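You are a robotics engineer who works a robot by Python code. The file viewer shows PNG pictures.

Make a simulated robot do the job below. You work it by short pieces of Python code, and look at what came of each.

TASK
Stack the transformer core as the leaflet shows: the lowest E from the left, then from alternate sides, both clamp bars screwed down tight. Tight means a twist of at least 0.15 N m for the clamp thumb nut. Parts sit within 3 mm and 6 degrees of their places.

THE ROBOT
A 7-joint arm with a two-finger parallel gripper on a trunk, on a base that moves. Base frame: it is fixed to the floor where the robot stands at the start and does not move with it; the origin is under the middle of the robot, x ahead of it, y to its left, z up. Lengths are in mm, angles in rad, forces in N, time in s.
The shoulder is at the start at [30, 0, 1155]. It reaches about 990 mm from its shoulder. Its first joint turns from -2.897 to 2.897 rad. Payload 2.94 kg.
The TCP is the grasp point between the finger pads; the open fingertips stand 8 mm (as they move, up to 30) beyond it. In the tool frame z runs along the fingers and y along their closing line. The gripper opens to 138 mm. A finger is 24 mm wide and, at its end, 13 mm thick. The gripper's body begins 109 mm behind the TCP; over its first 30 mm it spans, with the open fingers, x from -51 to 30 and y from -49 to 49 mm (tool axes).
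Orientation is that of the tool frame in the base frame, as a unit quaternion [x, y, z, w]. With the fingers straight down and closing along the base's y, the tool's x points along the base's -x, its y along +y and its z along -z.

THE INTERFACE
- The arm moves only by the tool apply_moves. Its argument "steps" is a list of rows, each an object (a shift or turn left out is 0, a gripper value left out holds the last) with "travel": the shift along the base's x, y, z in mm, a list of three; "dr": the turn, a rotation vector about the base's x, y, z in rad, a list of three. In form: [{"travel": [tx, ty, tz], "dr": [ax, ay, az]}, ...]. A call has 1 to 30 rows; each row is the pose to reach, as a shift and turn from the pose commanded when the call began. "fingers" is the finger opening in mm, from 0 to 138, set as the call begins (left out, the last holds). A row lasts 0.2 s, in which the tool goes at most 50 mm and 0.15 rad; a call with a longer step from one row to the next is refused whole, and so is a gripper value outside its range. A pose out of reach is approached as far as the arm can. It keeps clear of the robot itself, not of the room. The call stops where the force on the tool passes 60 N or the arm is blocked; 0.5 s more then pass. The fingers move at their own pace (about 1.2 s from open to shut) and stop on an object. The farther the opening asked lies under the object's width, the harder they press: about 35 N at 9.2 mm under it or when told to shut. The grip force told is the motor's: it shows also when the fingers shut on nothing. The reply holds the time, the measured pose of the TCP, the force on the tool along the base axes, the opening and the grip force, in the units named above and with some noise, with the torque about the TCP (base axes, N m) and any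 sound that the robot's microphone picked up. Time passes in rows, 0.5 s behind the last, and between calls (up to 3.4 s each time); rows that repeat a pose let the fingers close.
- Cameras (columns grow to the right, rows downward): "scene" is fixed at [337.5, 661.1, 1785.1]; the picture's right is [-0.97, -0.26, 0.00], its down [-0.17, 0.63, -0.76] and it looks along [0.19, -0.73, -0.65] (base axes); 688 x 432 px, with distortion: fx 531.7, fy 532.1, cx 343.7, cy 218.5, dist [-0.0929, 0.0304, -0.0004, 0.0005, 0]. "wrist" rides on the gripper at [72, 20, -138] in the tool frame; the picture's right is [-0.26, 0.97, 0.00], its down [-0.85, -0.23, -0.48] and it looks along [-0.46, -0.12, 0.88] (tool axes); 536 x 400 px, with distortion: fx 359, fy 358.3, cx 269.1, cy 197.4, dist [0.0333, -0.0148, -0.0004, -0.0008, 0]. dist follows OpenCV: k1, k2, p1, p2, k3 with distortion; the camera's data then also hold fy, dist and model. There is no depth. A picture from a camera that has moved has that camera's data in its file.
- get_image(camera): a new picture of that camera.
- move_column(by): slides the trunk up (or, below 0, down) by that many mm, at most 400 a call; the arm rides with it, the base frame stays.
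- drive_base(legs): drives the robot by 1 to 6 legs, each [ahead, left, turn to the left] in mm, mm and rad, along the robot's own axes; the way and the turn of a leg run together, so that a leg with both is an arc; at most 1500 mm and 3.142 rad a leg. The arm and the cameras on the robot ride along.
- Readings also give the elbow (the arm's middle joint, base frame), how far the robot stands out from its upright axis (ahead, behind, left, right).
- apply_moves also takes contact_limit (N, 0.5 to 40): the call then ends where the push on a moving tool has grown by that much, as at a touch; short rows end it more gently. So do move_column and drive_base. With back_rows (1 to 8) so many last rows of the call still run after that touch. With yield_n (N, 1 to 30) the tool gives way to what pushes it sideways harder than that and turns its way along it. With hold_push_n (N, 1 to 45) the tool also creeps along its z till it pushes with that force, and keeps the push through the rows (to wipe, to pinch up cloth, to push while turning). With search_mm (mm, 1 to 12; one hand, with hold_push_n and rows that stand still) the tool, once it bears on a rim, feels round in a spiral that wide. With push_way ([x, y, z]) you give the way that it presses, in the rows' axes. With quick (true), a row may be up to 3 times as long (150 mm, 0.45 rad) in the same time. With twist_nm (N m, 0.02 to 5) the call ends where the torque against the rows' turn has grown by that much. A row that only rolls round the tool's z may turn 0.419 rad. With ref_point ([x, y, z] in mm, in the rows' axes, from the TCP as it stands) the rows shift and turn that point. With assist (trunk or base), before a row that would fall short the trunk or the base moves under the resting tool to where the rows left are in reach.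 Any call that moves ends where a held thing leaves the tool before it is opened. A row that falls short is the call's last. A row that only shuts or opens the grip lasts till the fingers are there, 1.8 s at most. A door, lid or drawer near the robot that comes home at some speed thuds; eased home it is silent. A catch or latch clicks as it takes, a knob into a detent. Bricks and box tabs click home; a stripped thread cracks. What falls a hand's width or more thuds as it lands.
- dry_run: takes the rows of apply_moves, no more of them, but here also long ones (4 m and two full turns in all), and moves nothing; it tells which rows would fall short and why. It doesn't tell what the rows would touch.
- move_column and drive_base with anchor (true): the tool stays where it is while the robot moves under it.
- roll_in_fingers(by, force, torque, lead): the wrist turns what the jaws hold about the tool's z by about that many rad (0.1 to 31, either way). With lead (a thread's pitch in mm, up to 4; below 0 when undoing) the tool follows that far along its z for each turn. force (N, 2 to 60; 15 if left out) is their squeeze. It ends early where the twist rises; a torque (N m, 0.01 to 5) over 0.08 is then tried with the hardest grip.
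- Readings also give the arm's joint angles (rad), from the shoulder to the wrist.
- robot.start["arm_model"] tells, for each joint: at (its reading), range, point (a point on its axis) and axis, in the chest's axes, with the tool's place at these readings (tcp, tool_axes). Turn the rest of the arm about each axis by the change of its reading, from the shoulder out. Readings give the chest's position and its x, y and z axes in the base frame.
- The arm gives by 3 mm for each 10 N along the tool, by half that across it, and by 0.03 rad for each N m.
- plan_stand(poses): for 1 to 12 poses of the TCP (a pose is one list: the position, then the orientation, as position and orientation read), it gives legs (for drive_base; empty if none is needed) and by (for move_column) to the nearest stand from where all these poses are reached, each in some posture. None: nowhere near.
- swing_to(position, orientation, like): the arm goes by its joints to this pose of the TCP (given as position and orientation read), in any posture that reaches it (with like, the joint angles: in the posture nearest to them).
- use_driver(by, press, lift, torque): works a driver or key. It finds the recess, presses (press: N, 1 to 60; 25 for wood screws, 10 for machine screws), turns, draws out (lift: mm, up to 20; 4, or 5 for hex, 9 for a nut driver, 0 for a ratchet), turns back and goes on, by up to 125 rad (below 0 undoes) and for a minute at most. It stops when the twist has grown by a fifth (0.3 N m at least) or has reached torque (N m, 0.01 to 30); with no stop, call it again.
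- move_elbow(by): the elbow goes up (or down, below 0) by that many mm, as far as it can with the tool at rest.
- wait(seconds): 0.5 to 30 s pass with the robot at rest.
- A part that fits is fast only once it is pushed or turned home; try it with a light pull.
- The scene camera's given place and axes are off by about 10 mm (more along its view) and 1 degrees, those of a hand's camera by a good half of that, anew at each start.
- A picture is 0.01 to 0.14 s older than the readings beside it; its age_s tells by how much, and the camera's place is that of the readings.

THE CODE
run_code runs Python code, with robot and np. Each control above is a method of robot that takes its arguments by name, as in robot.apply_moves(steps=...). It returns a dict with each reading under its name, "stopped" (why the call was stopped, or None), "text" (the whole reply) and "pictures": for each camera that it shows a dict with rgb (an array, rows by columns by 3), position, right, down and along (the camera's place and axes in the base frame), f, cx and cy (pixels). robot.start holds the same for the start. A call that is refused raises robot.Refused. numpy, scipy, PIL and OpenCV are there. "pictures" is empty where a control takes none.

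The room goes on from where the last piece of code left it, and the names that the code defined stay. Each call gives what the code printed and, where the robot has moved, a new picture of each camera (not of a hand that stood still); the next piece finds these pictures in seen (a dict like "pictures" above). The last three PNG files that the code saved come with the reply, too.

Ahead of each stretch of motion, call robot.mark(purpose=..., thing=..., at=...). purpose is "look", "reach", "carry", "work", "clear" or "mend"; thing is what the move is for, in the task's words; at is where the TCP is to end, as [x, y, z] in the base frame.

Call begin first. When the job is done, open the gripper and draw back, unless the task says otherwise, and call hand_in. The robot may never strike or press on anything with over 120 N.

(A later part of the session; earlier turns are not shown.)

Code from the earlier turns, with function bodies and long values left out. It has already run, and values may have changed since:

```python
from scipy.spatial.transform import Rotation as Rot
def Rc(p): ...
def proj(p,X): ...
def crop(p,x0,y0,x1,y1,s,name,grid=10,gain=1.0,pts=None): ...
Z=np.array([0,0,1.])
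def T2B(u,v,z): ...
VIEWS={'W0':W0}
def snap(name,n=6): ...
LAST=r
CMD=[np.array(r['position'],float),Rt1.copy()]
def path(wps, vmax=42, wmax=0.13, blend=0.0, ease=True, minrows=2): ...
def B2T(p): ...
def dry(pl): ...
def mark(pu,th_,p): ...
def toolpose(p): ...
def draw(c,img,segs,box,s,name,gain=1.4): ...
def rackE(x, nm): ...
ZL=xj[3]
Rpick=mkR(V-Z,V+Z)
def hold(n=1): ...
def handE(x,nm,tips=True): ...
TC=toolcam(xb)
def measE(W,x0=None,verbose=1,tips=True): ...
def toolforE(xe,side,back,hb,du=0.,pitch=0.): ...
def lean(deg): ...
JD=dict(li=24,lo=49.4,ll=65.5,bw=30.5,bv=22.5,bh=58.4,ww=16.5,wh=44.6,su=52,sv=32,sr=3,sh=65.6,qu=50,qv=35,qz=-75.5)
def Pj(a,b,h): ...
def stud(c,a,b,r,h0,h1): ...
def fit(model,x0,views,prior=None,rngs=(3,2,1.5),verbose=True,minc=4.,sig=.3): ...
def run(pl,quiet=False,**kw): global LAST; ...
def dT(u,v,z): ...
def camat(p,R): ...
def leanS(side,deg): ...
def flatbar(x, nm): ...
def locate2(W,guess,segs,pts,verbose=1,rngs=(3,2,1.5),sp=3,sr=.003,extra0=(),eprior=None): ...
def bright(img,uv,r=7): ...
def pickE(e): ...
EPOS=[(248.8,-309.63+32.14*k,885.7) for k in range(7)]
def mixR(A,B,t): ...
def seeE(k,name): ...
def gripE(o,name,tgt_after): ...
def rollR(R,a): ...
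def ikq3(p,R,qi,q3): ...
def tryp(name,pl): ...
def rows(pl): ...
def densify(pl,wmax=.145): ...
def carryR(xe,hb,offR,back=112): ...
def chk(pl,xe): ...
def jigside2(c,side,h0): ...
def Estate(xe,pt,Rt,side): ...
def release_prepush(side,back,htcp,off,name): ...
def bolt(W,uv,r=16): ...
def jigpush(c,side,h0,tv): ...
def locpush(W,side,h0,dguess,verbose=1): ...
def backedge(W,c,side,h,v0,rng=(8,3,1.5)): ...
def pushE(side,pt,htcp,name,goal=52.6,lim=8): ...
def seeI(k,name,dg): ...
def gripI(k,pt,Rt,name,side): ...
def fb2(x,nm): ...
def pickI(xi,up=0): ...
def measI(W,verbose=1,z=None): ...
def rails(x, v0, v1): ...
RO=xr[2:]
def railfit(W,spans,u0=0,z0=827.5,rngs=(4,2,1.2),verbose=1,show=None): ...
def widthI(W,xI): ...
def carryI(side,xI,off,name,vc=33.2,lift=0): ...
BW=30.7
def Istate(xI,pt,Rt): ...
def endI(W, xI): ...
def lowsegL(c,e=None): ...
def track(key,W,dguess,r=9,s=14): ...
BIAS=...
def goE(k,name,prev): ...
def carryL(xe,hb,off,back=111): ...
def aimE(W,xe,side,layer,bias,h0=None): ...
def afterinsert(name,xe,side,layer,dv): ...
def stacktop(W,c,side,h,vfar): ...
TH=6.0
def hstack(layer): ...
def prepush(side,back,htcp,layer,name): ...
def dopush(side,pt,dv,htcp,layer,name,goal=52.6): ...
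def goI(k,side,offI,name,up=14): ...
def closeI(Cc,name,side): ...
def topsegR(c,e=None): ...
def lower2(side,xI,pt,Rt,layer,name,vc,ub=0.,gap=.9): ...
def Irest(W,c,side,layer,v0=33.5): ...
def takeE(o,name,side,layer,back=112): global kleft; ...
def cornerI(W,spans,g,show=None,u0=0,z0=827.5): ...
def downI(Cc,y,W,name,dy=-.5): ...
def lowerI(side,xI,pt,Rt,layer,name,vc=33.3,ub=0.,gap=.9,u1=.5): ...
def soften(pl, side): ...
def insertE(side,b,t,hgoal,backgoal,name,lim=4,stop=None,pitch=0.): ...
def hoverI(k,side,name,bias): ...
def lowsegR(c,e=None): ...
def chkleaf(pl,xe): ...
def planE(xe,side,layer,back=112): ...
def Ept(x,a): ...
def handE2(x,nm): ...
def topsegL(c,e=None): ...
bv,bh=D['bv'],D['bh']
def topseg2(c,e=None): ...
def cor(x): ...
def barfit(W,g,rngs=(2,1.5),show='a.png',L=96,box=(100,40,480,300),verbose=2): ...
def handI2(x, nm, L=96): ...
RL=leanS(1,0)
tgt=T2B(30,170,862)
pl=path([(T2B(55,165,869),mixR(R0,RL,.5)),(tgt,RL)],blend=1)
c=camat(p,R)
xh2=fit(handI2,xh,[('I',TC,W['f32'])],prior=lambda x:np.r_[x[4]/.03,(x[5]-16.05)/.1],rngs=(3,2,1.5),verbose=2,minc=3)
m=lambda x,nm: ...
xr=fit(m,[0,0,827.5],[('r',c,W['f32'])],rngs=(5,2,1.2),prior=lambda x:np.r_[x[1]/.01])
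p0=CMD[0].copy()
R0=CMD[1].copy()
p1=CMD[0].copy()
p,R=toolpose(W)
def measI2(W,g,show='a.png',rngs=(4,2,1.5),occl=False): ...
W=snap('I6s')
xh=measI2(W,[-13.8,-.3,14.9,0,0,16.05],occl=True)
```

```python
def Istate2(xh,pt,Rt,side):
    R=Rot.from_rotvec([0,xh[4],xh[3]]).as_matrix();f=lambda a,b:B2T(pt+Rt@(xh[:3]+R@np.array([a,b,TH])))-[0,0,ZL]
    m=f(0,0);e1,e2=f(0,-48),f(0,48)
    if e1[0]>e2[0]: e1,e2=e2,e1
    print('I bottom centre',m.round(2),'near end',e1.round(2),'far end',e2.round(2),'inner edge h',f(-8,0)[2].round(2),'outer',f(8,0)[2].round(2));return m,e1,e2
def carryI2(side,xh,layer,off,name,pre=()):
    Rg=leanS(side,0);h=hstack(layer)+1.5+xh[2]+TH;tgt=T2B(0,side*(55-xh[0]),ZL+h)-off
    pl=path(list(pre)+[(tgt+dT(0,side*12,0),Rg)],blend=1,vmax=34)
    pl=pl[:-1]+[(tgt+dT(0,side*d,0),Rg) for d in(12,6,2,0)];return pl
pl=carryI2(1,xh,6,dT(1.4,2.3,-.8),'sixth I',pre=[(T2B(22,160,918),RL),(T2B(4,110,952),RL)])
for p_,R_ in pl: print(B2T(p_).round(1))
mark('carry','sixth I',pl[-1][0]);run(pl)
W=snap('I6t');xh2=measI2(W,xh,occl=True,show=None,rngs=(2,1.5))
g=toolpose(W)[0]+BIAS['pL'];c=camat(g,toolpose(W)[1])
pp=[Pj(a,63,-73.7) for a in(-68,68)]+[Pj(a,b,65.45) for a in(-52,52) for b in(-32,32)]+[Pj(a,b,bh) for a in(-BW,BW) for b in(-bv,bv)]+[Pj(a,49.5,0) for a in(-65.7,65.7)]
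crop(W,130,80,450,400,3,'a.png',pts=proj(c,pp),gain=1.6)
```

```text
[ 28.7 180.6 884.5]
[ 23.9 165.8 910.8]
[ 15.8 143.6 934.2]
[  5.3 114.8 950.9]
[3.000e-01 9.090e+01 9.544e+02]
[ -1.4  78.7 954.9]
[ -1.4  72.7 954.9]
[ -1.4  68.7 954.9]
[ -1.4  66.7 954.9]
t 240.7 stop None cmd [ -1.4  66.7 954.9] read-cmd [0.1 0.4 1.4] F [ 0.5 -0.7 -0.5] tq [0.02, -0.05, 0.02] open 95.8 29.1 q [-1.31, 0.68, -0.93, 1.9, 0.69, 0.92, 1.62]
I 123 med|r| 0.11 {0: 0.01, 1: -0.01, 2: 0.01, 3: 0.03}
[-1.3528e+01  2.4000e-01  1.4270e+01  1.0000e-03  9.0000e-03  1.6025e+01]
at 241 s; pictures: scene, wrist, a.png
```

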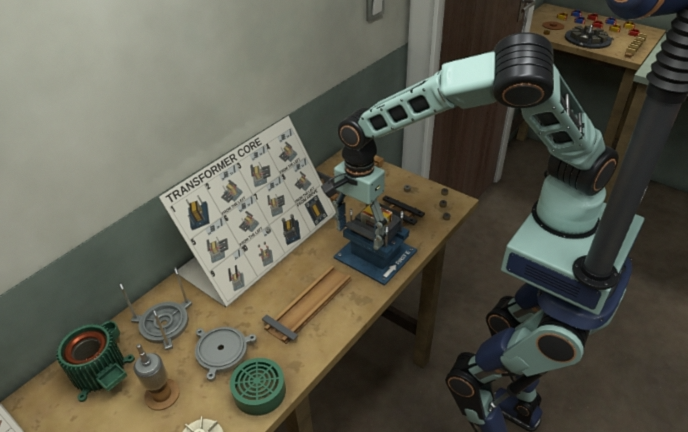

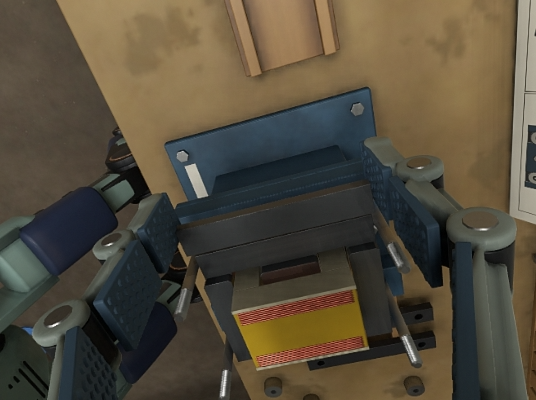

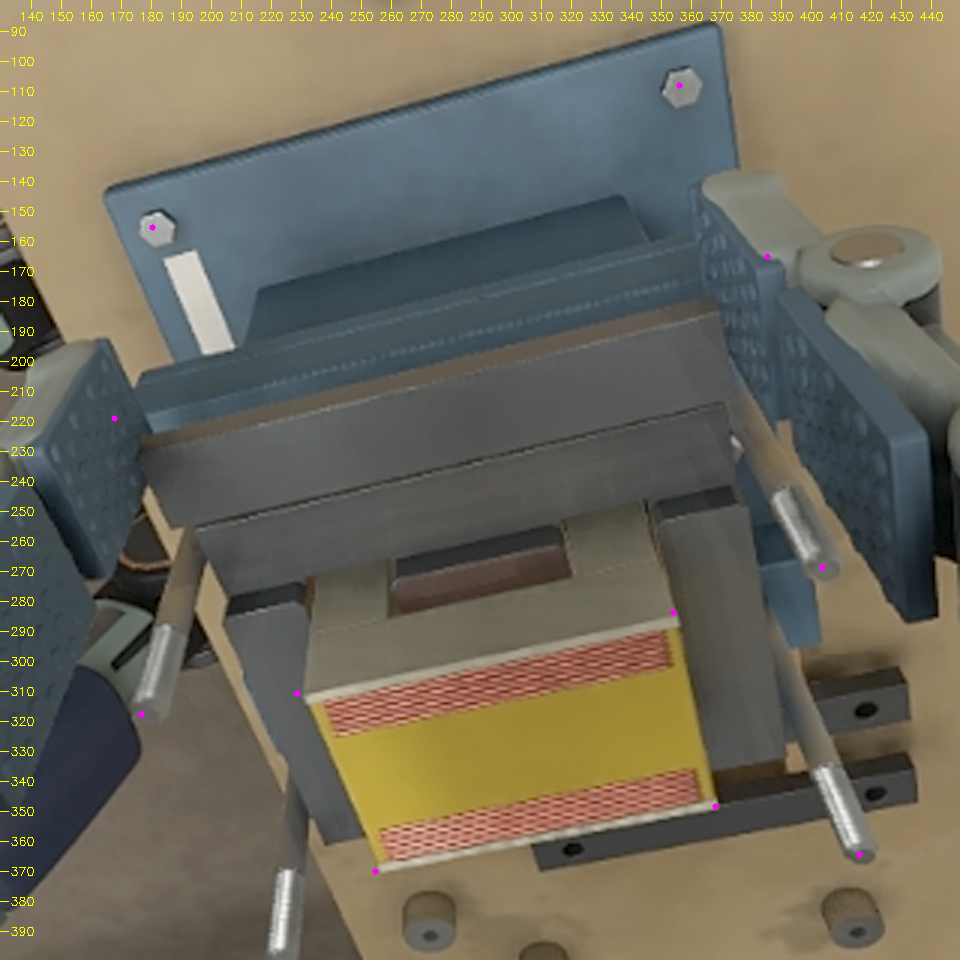

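```python
def jigopen(c,side,h0):
    s=side;b=s*bv;P=Pj;bw=30.55;ww,wh=JD['ww'],JD['wh']
    sg=[(P(-s*bw,b,h0+2),P(-s*bw,b,bh-1),0,1),(P(-bw,b,bh),P(bw,b,bh),.05,.95),(P(-bw,-b,bh),P(bw,-b,bh),.05,.95),(P(-s*bw+s*.4,b,bh),P(-s*bw+s*.4,-b,bh),.1,.9),(P(s*bw-s*.4,b,bh),P(s*bw-s*.4,-b,bh),.1,.9)]
    if h0<wh-2: sg+=[(P(-ww,b,wh),P(ww,b,wh),.1,.9)]
    sg+=stud(c,-s*52,s*32,2.92,max(h0-8,30),45)+stud(c,s*52,-s*32,2.92,max(h0-8,30),45)
    return sg
def locopen(W,side,h0,dg,verbose=2,extra=()):
    g=toolpose(W)[0]+dg;c=camat(g,toolpose(W)[1]);pts=list(extra)
    for a in(-68,68):
        X=Pj(a,side*63,-73.7);uv=bolt(W,proj(c,X)[0])
        if uv is not None: pts.append((X,uv))
    print('bolts',[p[1].round(1).tolist() for p in pts[len(extra):]])
    pt,Rt,c,e=locate2(W,g,lambda c,e:jigopen(c,side,h0),pts,0,rngs=(3,2),sp=2,sr=.002)
    pt,Rt,c,e=locate2(W,pt,lambda c,e:jigopen(c,side,h0),pts,verbose,rngs=(1.5,1.2),sp=1.5,sr=.003)
    return pt,Rt,c
ex=[(Pj(-BW,bv,bh),(230.5,311)),(Pj(BW,bv,bh),(356,285.5))]
pt,Rt,c=locopen(W,1,37,BIAS['pL'],extra=ex)
m,e1,e2=Istate2(xh,pt,Rt,1);m2,_,_=Istate2(xh2,pt,Rt,1)
print('E5 back',backedge(W,c,1,30.3,40.7,(2,1.5)).round(2))
draw(c,W['rgb'],jigopen(c,1,37),(150,180,440,400),4,'a.png',gain=1.6)
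```

```text
bolts [[181.8, 156.2], [357.1, 108.9]]
loc 186 med|r| 0.12 {0: -0.2, 1: -0.01, 2: 0.15, 3: -0.2, 4: 0.18, 5: -0.09, 6: -0.36, 7: 0.05, 8: -0.01, 9: 0.43}
pts [[-0.1, 0.4], [-0.3, -0.8], [-0.1, -0.4], [0.1, -0.0]]
tool [4.0000e-02 6.8940e+01 9.5497e+02] off [1.44 2.21 0.11] rot [ 0.0018 -0.0015  0.0041] vs reading [ 0.52  3.41 -0.95] [-0.0013  0.0013  0.0007]
I bottom centre [2.000e-02 5.491e+01 3.303e+01] near end [-47.98  54.76  32.96] far end [48.02 55.05 33.1 ] inner edge h 33.08 outer 32.99
I bottom centre [ 0.37 55.5  33.74] near end [-47.63  55.33  33.67] far end [48.37 55.66 33.81] inner edge h 33.66 outer 33.82
E5 back [40.24 -0.  ]
at 241 s; pictures: a.png
```

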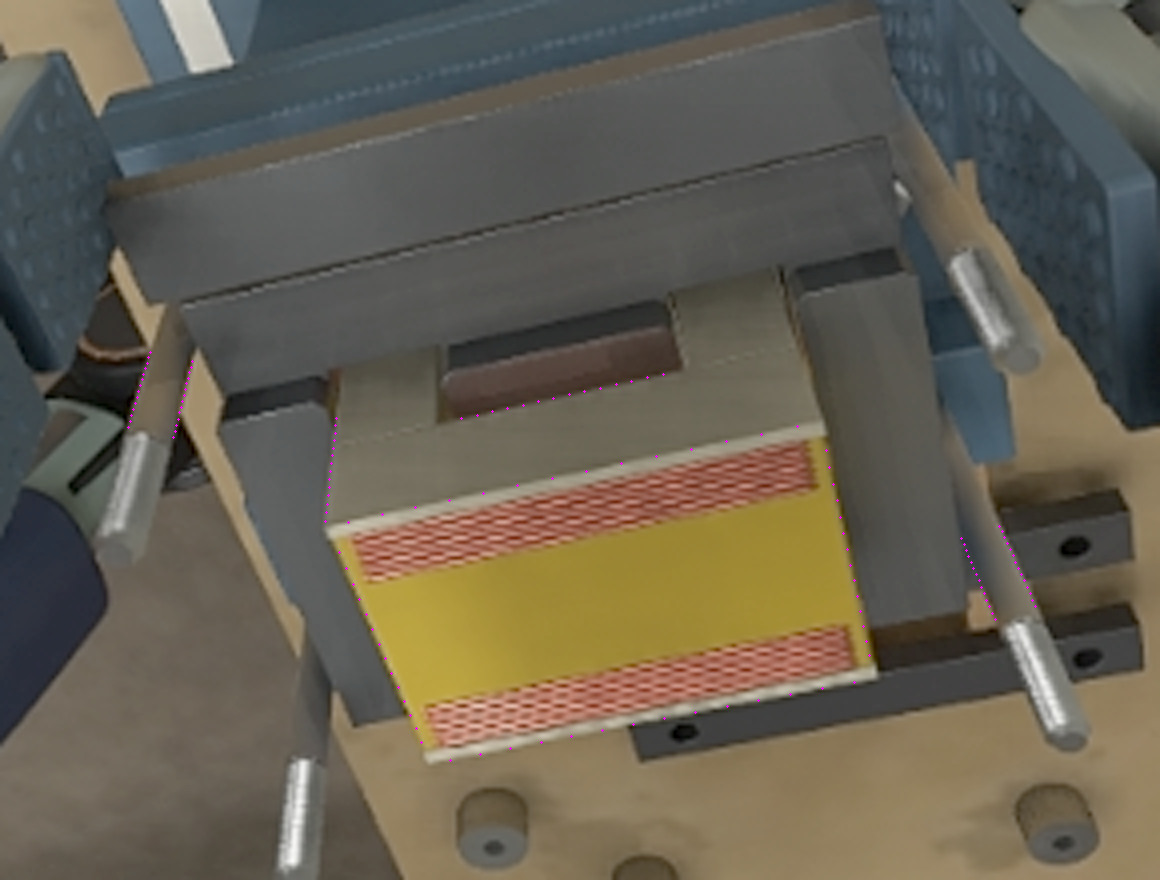

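```python
def slideI(side,m,pt,layer,name,vt=49.2):
    t=B2T(pt);L=abs(t[1])-vt;dz=hstack(layer)+1.1-m[2];du=-m[0];p0=CMD[0].copy();R0=CMD[1].copy()
    ds=[3.5,8,12.5,L-3.2,L-1,L];fz=[.3,.5,.6,.7,.9,1];print('corr',round(du,2),round(L,2),round(dz,2))
    pl=[(p0+dT(du,-side*d,dz*f),R0) for d,f in zip(ds,fz)];mark('carry',name,pl[-1][0]);return run(pl,contact_limit=3)
dv=pt-toolpose(W)[0]
r=slideI(1,m*.7+m2*.3,pt,6,'sixth I')
W=snap('I6u');pt,Rt,c=locopen(W,1,39,dv);m,e1,e2=Istate2(xh,pt,Rt,1);dv=pt-toolpose(W)[0]
draw(c,W['rgb'],jigopen(c,1,39)+[(pt+Rt@a,pt+Rt@b) for a,b,_,_ in handI2(xh,0)],(150,150,440,400),4,'a.png',gain=1.6)
```

```text
corr -0.13 19.74 -1.5
t 242.7 stop stopped in row 6: the force on the tool changed by as much as was asked; the commanded pose now lies on the row's line, as far along as the tool got cmd [ -2.1  49.6 954.4] read-cmd [ 0.2 -0.6  2. ] F [-0.3  1.4  0.3] tq [0.06, 0.03, 0.08] open 95.8 29.9 q [-1.29, 0.66, -0.94, 1.94, 0.68, 0.9, 1.58]
["stopped in row 6: the force on the tool changed by as much as was asked; the commanded pose now lies on the row's line, as far along as the tool got"]
bolts [[173.7, 134.1], [355.2, 84.1]]
loc 188 med|r| 0.16 {0: -0.12, 1: -0.02, 2: 0.26, 3: -0.19, 4: 0.15, 5: -0.22, 6: 0.07, 7: 0.03, 8: 0.11, 9: 0.23}
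pts [[-0.1, -0.2], [-0.1, -0.1]]
tool [ -1.    50.92 954.24] off [ 1.14  1.31 -0.16] rot [ 0.0022 -0.0018  0.005 ] vs reading [ 0.21  2.51 -1.22] [-0.0015  0.0018 -0.0013]
I bottom centre [-1.   36.89 32.3 ] near end [-49.    36.71  32.21] far end [47.   37.08 32.38] inner edge h 32.34 outer 32.26
at 243 s; pictures: scene, wrist, a.png
```

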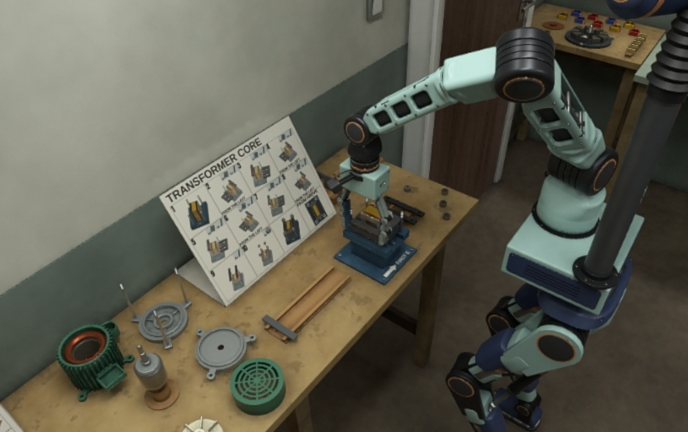

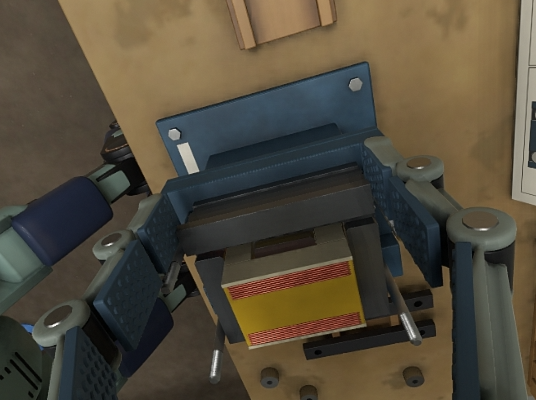

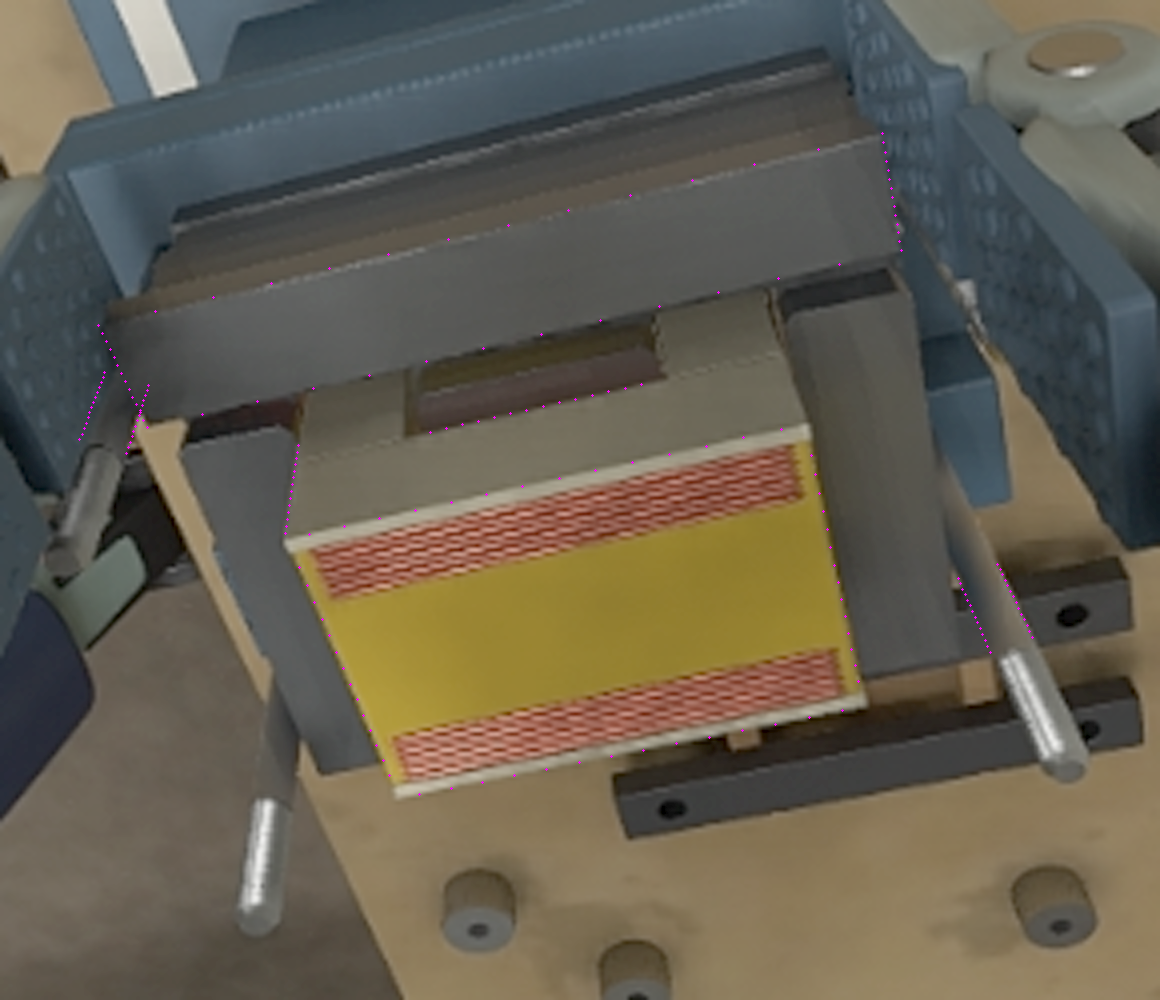

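```python
p0=CMD[0].copy();R0=CMD[1].copy()
r=run([(p0+dT(.5,0,-.9),R0),(p0+dT(.7,0,-1.6),R0)],contact_limit=3)
W=snap('I6v',4);pt,Rt,c=locopen(W,1,39,dv,verbose=1);m,e1,e2=Istate2(xh,pt,Rt,1)
mark('clear','sixth I',CMD[0]+dT(0,12,6))
p0=CMD[0].copy();R0=CMD[1].copy()
run(hold(1)+[(p0+dT(0,5,2),R0),(p0+dT(0,14,9),R0)],fingers=106)
W=snap('I6w');pt,Rt,c=locopen(W,1,39,dv,verbose=1)
mdl=lambda y,nm:[s[:2]+t for s,t in zip(flatbar(np.r_[y[0],y[1],ZL+36.3,y[2],96,16],0),[(.1,.9),(.1,.9),(.2,.8),(.2,.8)])]
y=fit(mdl,[m[0],m[1],0],[('I',c,W['f32'])],rngs=(3,2,1.5),minc=3,verbose=2);print(y.round(3))
draw(c,W['rgb'],mdl(y,0),(150,150,440,400),4,'a.png',gain=1.6)
```

```text
t 243.4 stop None cmd [ -1.4  49.6 952.8] read-cmd [ 0.6 -0.4  1.9] F [-0.   2.6  0.7] tq [0.03, 0.01, 0.08] open 95.8 30.2 q [-1.29, 0.66, -0.93, 1.94, 0.69, 0.89, 1.57]
bolts [[172.5, 134.9], [354.7, 84.8]]
loc 188 med|r| 0.13 
pts [[-0.1, -0.3], [-0.1, -0.1]]
tool [-4.3000e-01  5.0860e+01  9.5304e+02] off [1.   1.25 0.24] rot [ 0.0027 -0.0024  0.0062] vs reading [ 0.53  2.61 -0.3 ] [ 0.0002  0.0014 -0.0017]
I bottom centre [-0.4  36.85 31.09] near end [-48.4   36.6   30.98] far end [47.6  37.09 31.21] inner edge h 31.13 outer 31.06
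t 244.6 stop None cmd [ -1.4  63.6 961.8] read-cmd [ 1.4 -2.7  0. ] F [-0.4 -0.3 -0.1] tq [-0.01, 0.0, 0.04] open 105.5 0.1 q [-1.31, 0.66, -0.94, 1.9, 0.67, 0.92, 1.62]
bolts [[181.0, 148.0], [354.1, 99.7]]
loc 176 med|r| 0.11 
pts [[-0.1, -0.2], [-0.0, -0.1]]
tool [1.3000e-01 6.3750e+01 9.6101e+02] off [ 1.56  0.14 -0.79] rot [ 0.0033 -0.0021 -0.0032] vs reading [ 1.08  2.64 -0.76] [-0.0002  0.0017  0.0004]
I 128 med|r| 0.15 {0: -0.14, 1: 0.13, 2: -0.58, 3: 0.06}
[-3.330e-01  3.743e+01 -4.000e-03]
at 245 s; pictures: scene, wrist, a.png
```

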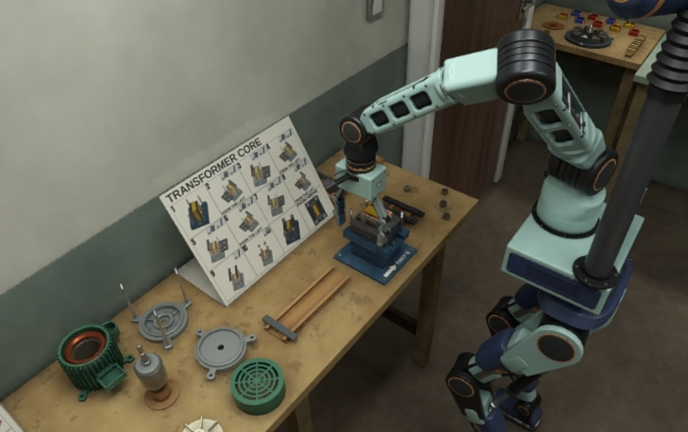

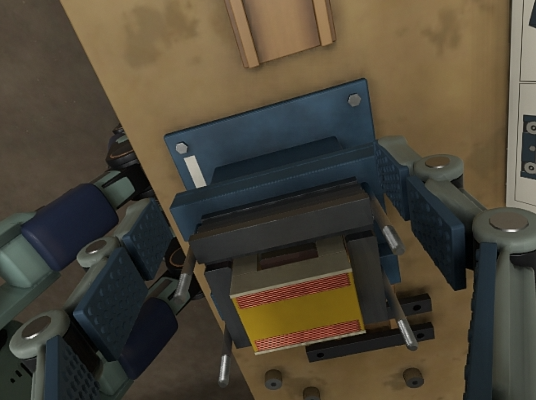

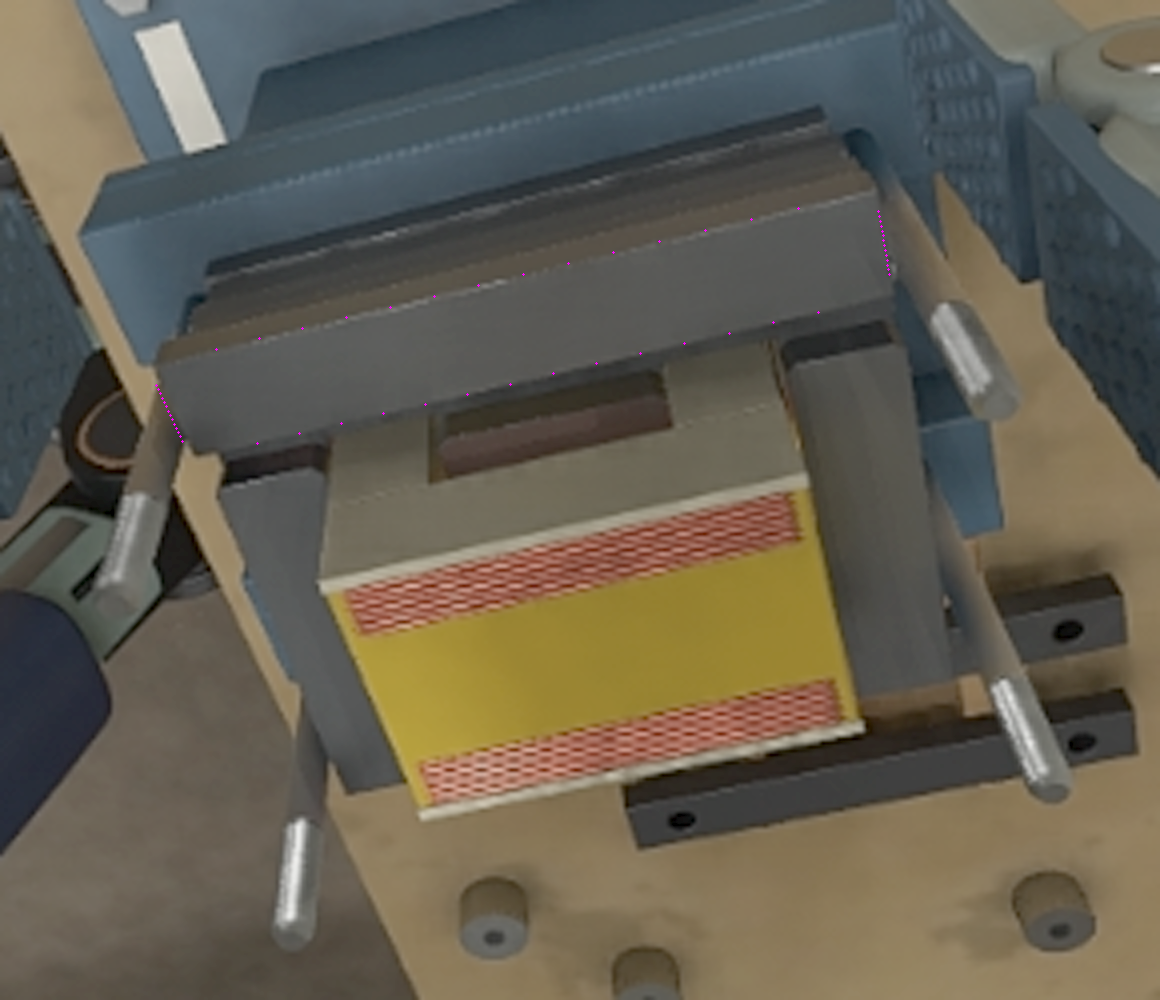

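```python
p0=CMD[0].copy();R0=CMD[1].copy();dv=pt-toolpose(W)[0]
mark('work','sixth I',p0+dT(0,-11.5,1))
r=run([(p0+dT(0,-d,z),R0) for d,z in((.5,.5),(1.5,1),(3,1),(6,1),(9,1),(11.5,1))],fingers=62,contact_limit=8)
W=snap('I6x');pt,Rt,c=locpush(W,1,40,dv,1);print('I6 face',backedge(W,c,1,36.3,40.3,(3,1.5)).round(3))
draw(c,W['rgb'],[(Pj(-17,40,h),Pj(17,40,h)) for h in(0,36.3)]+jigpush(c,1,40,0),(140,120,430,400),4,'a.png',gain=1.8)
```

```text
t 246.9 stop None cmd [ -1.4  52.1 962.8] read-cmd [-0.  -1.9  0.7] F [ 0.4 -0.1 -1.3] tq [-0.01, 0.0, -0.01] open 62.0 0.0 q [-1.3, 0.65, -0.95, 1.93, 0.67, 0.91, 1.6]
bolts [[175.4, 134.1], [350.9, 84.3]]
loc 141 med|r| 0.09 
pts [[-0.0, -0.2], [-0.2, 0.1]]
tool [5.1000e-01 5.2800e+01 9.6255e+02] off [ 1.94  0.69 -0.25] rot [ 0.0022 -0.0015 -0.0022] vs reading [ 1.5   2.41 -0.29] [-0.0014  0.0039 -0.0005]
I6 face [4.0003e+01 3.0000e-03]
at 247 s; pictures: scene, wrist, a.png
```

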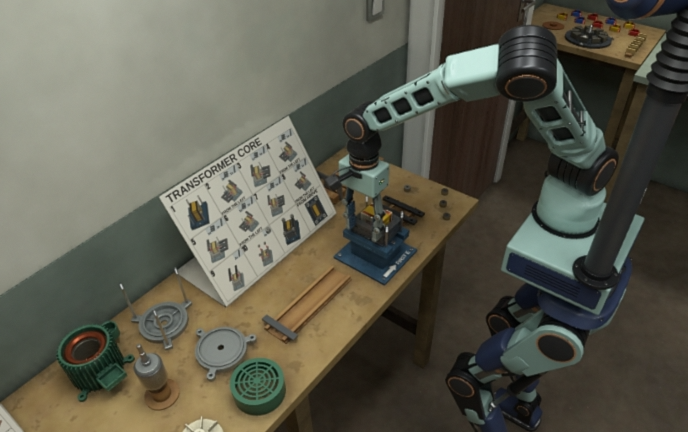

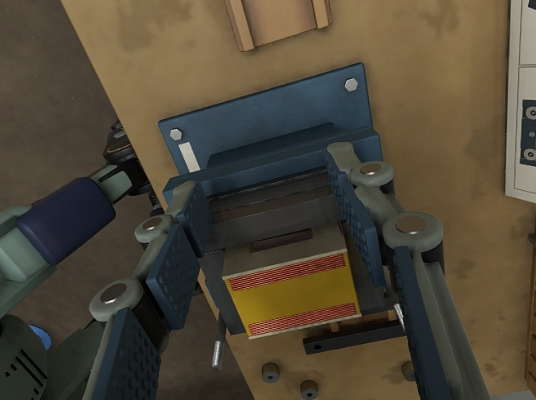

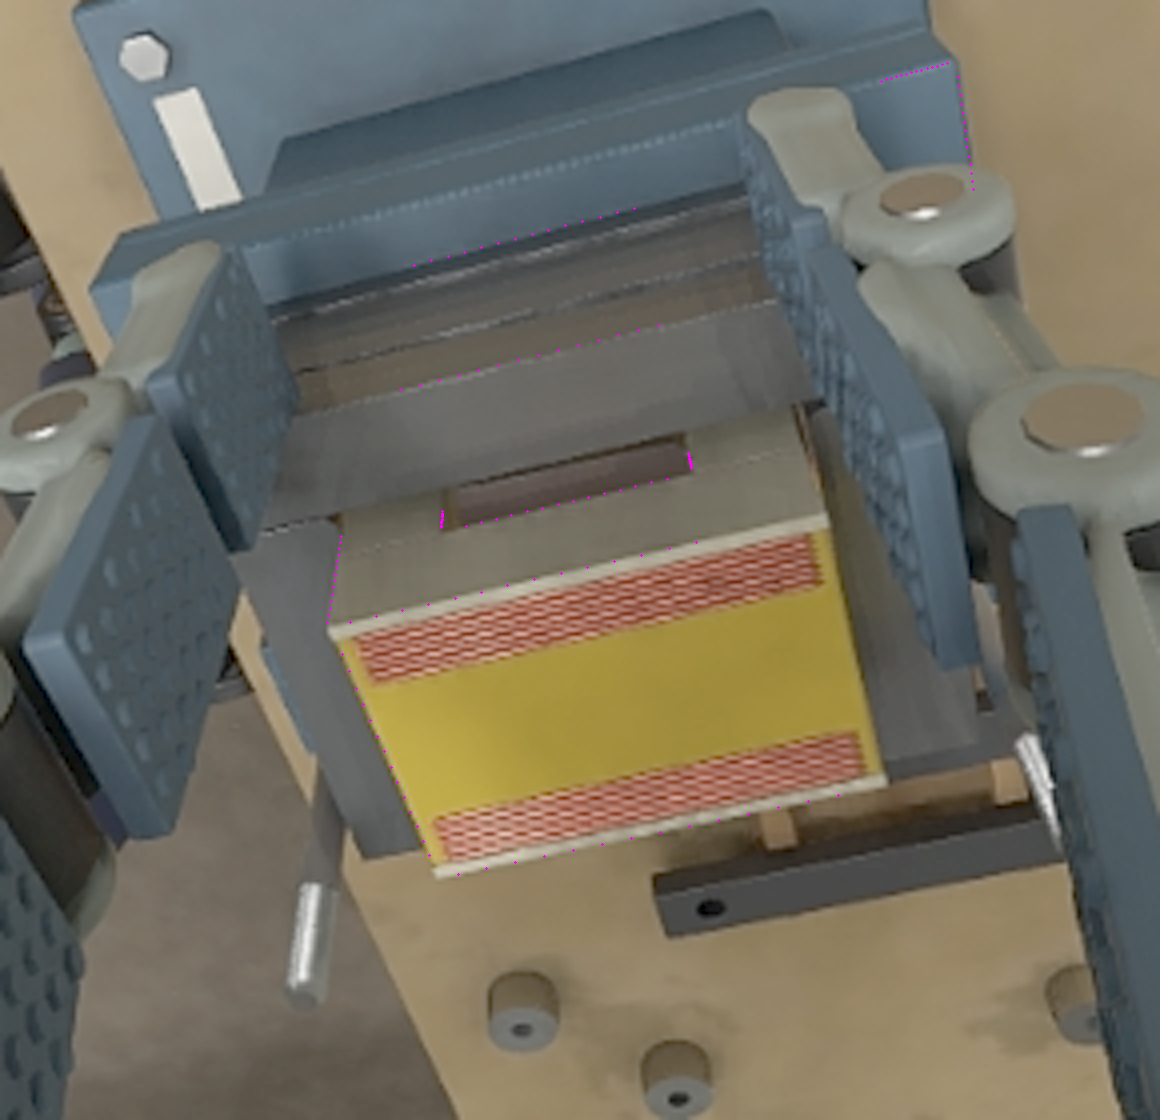

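```python
OE=np.array([7.0,0,12.8])
R0=CMD[1].copy();tgt=pickE(EPOS[6])-BIAS['E']+dT(.5,1.0,0)
wps=[(T2B(0,59,985),R0),(T2B(22,42,1014),mixR(R0,Rpick,.08)),(T2B(115,-80,1015),mixR(R0,Rpick,.5)),(T2B(205,-150,970),mixR(R0,Rpick,.92)),(tgt+dT(0,-8,32),Rpick),(tgt,Rpick)]
pl=path(wps,blend=1)
g=np.array([[x,y,z] for x in(-14,14) for y in(-72,-50,50,72) for z in(-40,0,30)]+[[x,y,z] for x in(-51,30,95) for y in(-49,49) for z in(-109,-150)])
def clearance(pl,g,cen,half): return [round(float(np.linalg.norm(np.maximum(0,np.abs(B2T(p+g@Rr.T)-cen)-half),axis=1).min()),0) for p,Rr in pl]
print(clearance(pl,g,[280,140,950],[97,212,135]));print(clearance(pl,g,[0,0,900],[55,35,67]));dry(pl)
mark('reach','seventh E',tgt);run(pl,fingers=112);o=seeE(6,'E7a')
```

```text
[111.0, 92.0, 68.0, 43.0, 17.0, 0.0, 20.0, 43.0, 46.0, 38.0, 32.0, 28.0]
[10.0, 15.0, 16.0, 15.0, 24.0, 37.0, 65.0, 99.0, 120.0, 140.0, 143.0, 139.0]
every row is in reach
t 249.8 stop None cmd [ 250.4 -131.   890. ] read-cmd [ 0.2 -2.6 -0.6] F [ 0.7  0.1 -0.4] tq [0.02, -0.01, -0.01] open 112.2 0.0 q [-0.04, 1.22, -0.52, 1.06, 1.27, 1.46, 0.84]
E7a 161 med|r| 0.05 
E in tool [ 9.19 -1.4  12.15] yaw 0.0006 E by reading [ 250.08 -118.17  888.04] tool rot [-0.0022 -0.0047 -0.0005]
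at 250 s; pictures: scene, wrist, a.png
```

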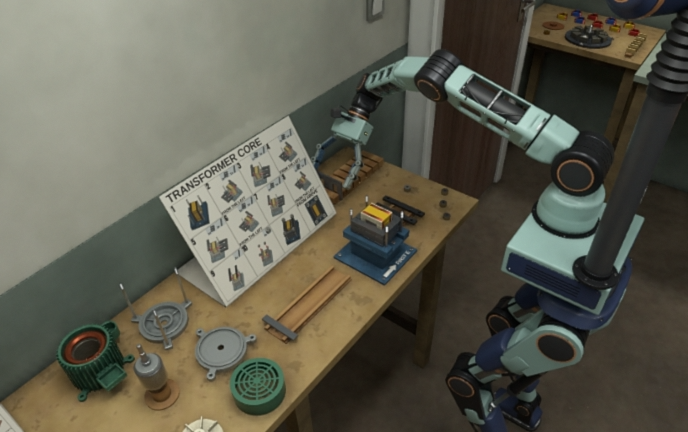

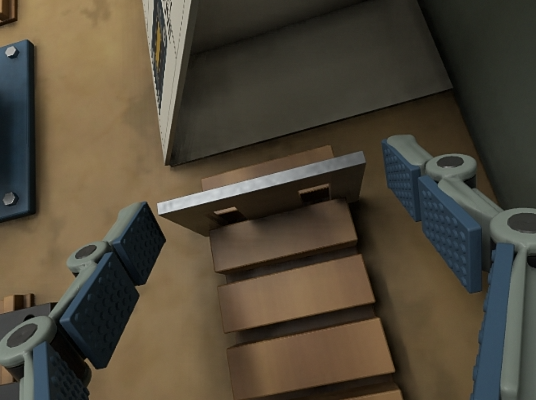

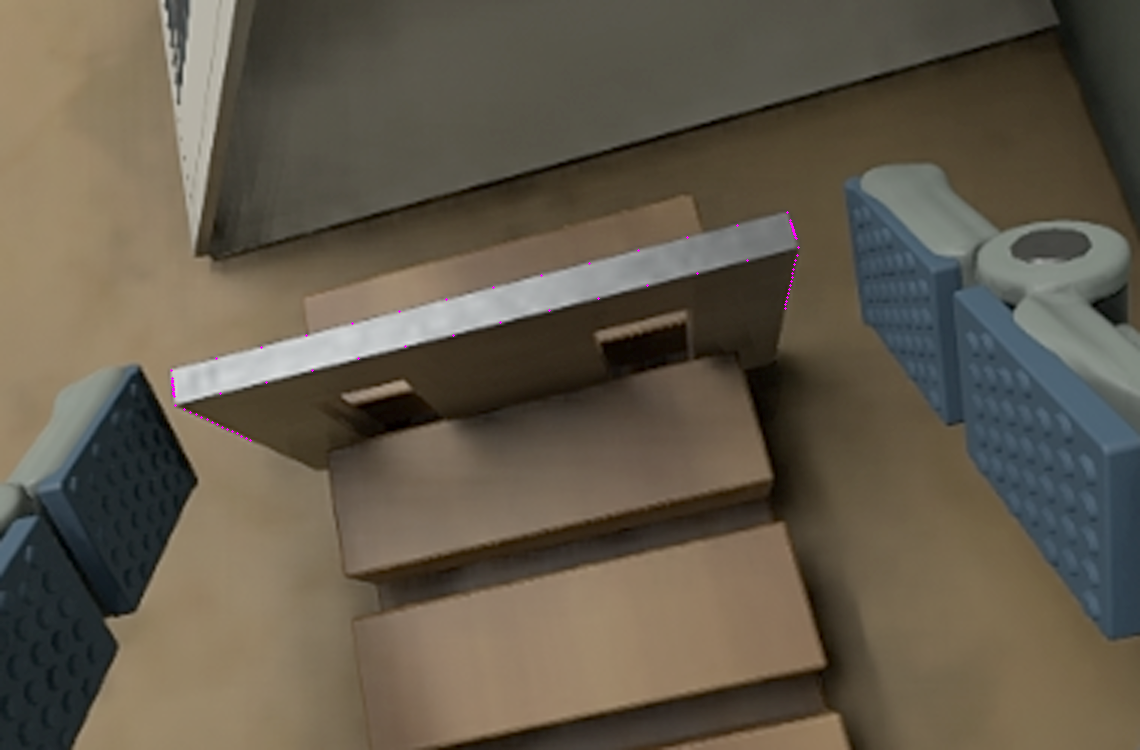

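```python
mark('carry','seventh E',T2B(0,125,ZL+50))
run(hold(1),fingers=86);assert 94<LAST['opening']<97
run(path([(CMD[0]+32*Z,CMD[1])],vmax=13));kleft=0
W=snap('E7b');xe=measE(W,np.r_[o[0],-.3,o[2],0,0,0]);print(xe.round(4))
draw(TC,W['rgb'],handE(xe,0),(130,120,410,270),4,'a.png',gain=1.6)
def carryL(xe,hb,off,back=111):
    tgt,Rt=toolforE(xe,1,back,hb);tgt=tgt-off;v0=B2T(CMD[0])[1]
    wps=[(T2B(215,v0-14,972),lean(-44)),(T2B(105,-135,1036),lean(-24)),(T2B(22,0,1046),lean(15)),(T2B(0,132,995),lean(41)),(tgt,Rt)]
    return path(wps,blend=1),tgt
BIAS['L']=dT(.3,4.2,-2.0)
pl=planE(xe,1,7)
for p,R in pl: print(B2T(p).round(1))
```

```text
t 250.9 stop None cmd [ 250.4 -131.   890. ] read-cmd [ 0.1 -2.5 -0.3] F [-0.4 -0.1  0.5] tq [-0.01, 0.03, 0.01] open 96.1 32.2 q [-0.04, 1.22, -0.52, 1.06, 1.27, 1.47, 0.84]
['mean force: [-0.33, 0.02, 0.38]']
t 252.0 stop None cmd [ 250.4 -131.   922. ] read-cmd [-0.8 -2.1  0.4] F [ 0.7  0.1 -0.2] tq [0.03, 0.01, 0.02] open 86.5 0.1 q [-0.05, 1.16, -0.53, 1.08, 1.25, 1.49, 0.87]
E 90 med|r| 0.26 
[ 7.77330e+00 -1.89330e+00  1.52453e+01  4.62000e-02  8.90000e-03
  3.39000e-02]
clear of jig 8.8 of rack 999
clear of leaflet box 34.9
every row is in reach
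[ 240.4 -135.1  938.8]
[ 220.7 -142.8  965.8]
[ 191.8 -149.8  990.8]
[ 152.8 -149.6 1014.5]
[ 117.8 -142.4 1031.5]
[  98.8 -128.5 1037.4]
[  83.6 -110.  1040.3]
[  68.3  -88.1 1042.6]
[  53.3  -63.6 1044.3]
[  39.1  -37.1 1045.5]
[  26.1   -9.5 1046. ]
[  14.9   23.2 1044. ]
[   6.9   67.9 1034.4]
[   2.   109.5 1018.7]
[  0.  131.4 998.7]
[8.000e-01 1.290e+02 9.754e+02]
[  1.9 123.8 964.5]
[  1.9 120.8 960.5]
[  1.9 115.8 960.5]
[  1.9 112.3 960.5]
at 252 s; pictures: scene, wrist, a.png
```

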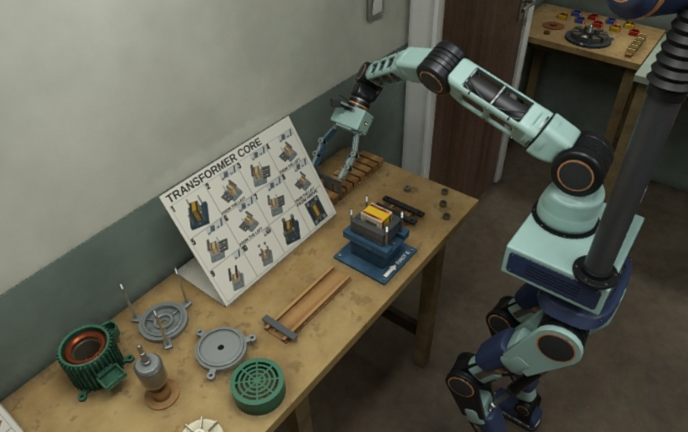

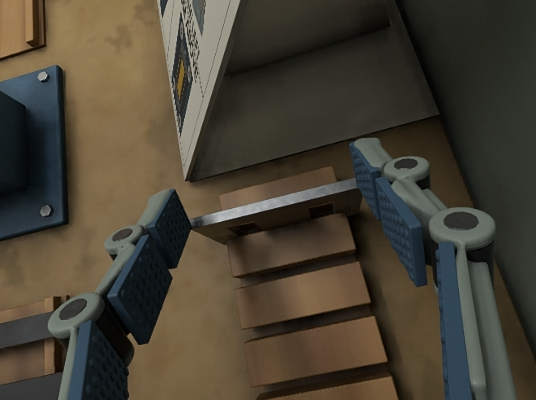

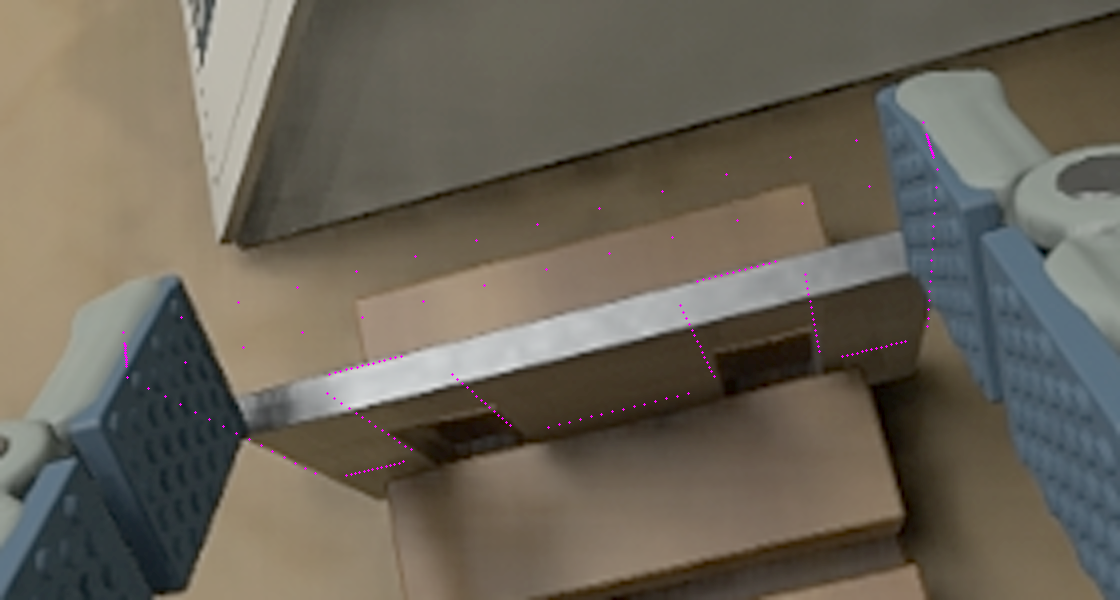

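```python
print(LAST['text'])
W=snap('E7m',12);p,R=toolpose(W);c=camat(p,R);e=EPOS[6]
mdl=lambda x,nm:[s[:2]+(.12,.85) if i<2 else s for i,s in enumerate(rackE(x,nm))]
crop(W,170,160,380,260,6,'a.png',gain=1.3,grid=0)
crop(VIEWS['E7a'],150,140,380,250,6,'b.png',gain=1.3,grid=0)
crop(VIEWS['E6a'],140,70,380,240,5,'c.png',gain=1.3,grid=0)
```

```text
clock: 252.0
position: [726.2, -508.6, 922.4]
orientation: [0.77, 0.512, 0.319, -0.209]
wrist_force: [0.7, -0.2, -0.2]
torque: [0.03, 0.01, 0.02]
opening: 86.5
gripper_force: 0.1
joint angles: [-0.052, 1.159, -0.531, 1.082, 1.248, 1.487, 0.867]
elbow: [437.9, -455.1, 1268.7]
joints allow a turn about the tool's z of: [2.094, -4.014]
trunk travel left (down, up): [-372.0, 82.0]
robot x, y, heading: [87.8, -310.4, -0.385]
stands out: [728.0, 283.0, 283.0, 283.0]
chest position: [90.2, -314.8, 1151.8]
chest axes: [[0.9262, -0.377, 0.0], [0.377, 0.9262, 0.0], [0.0, 0.0, 1.0]]
at 252 s; pictures: a.png, b.png, c.png
```

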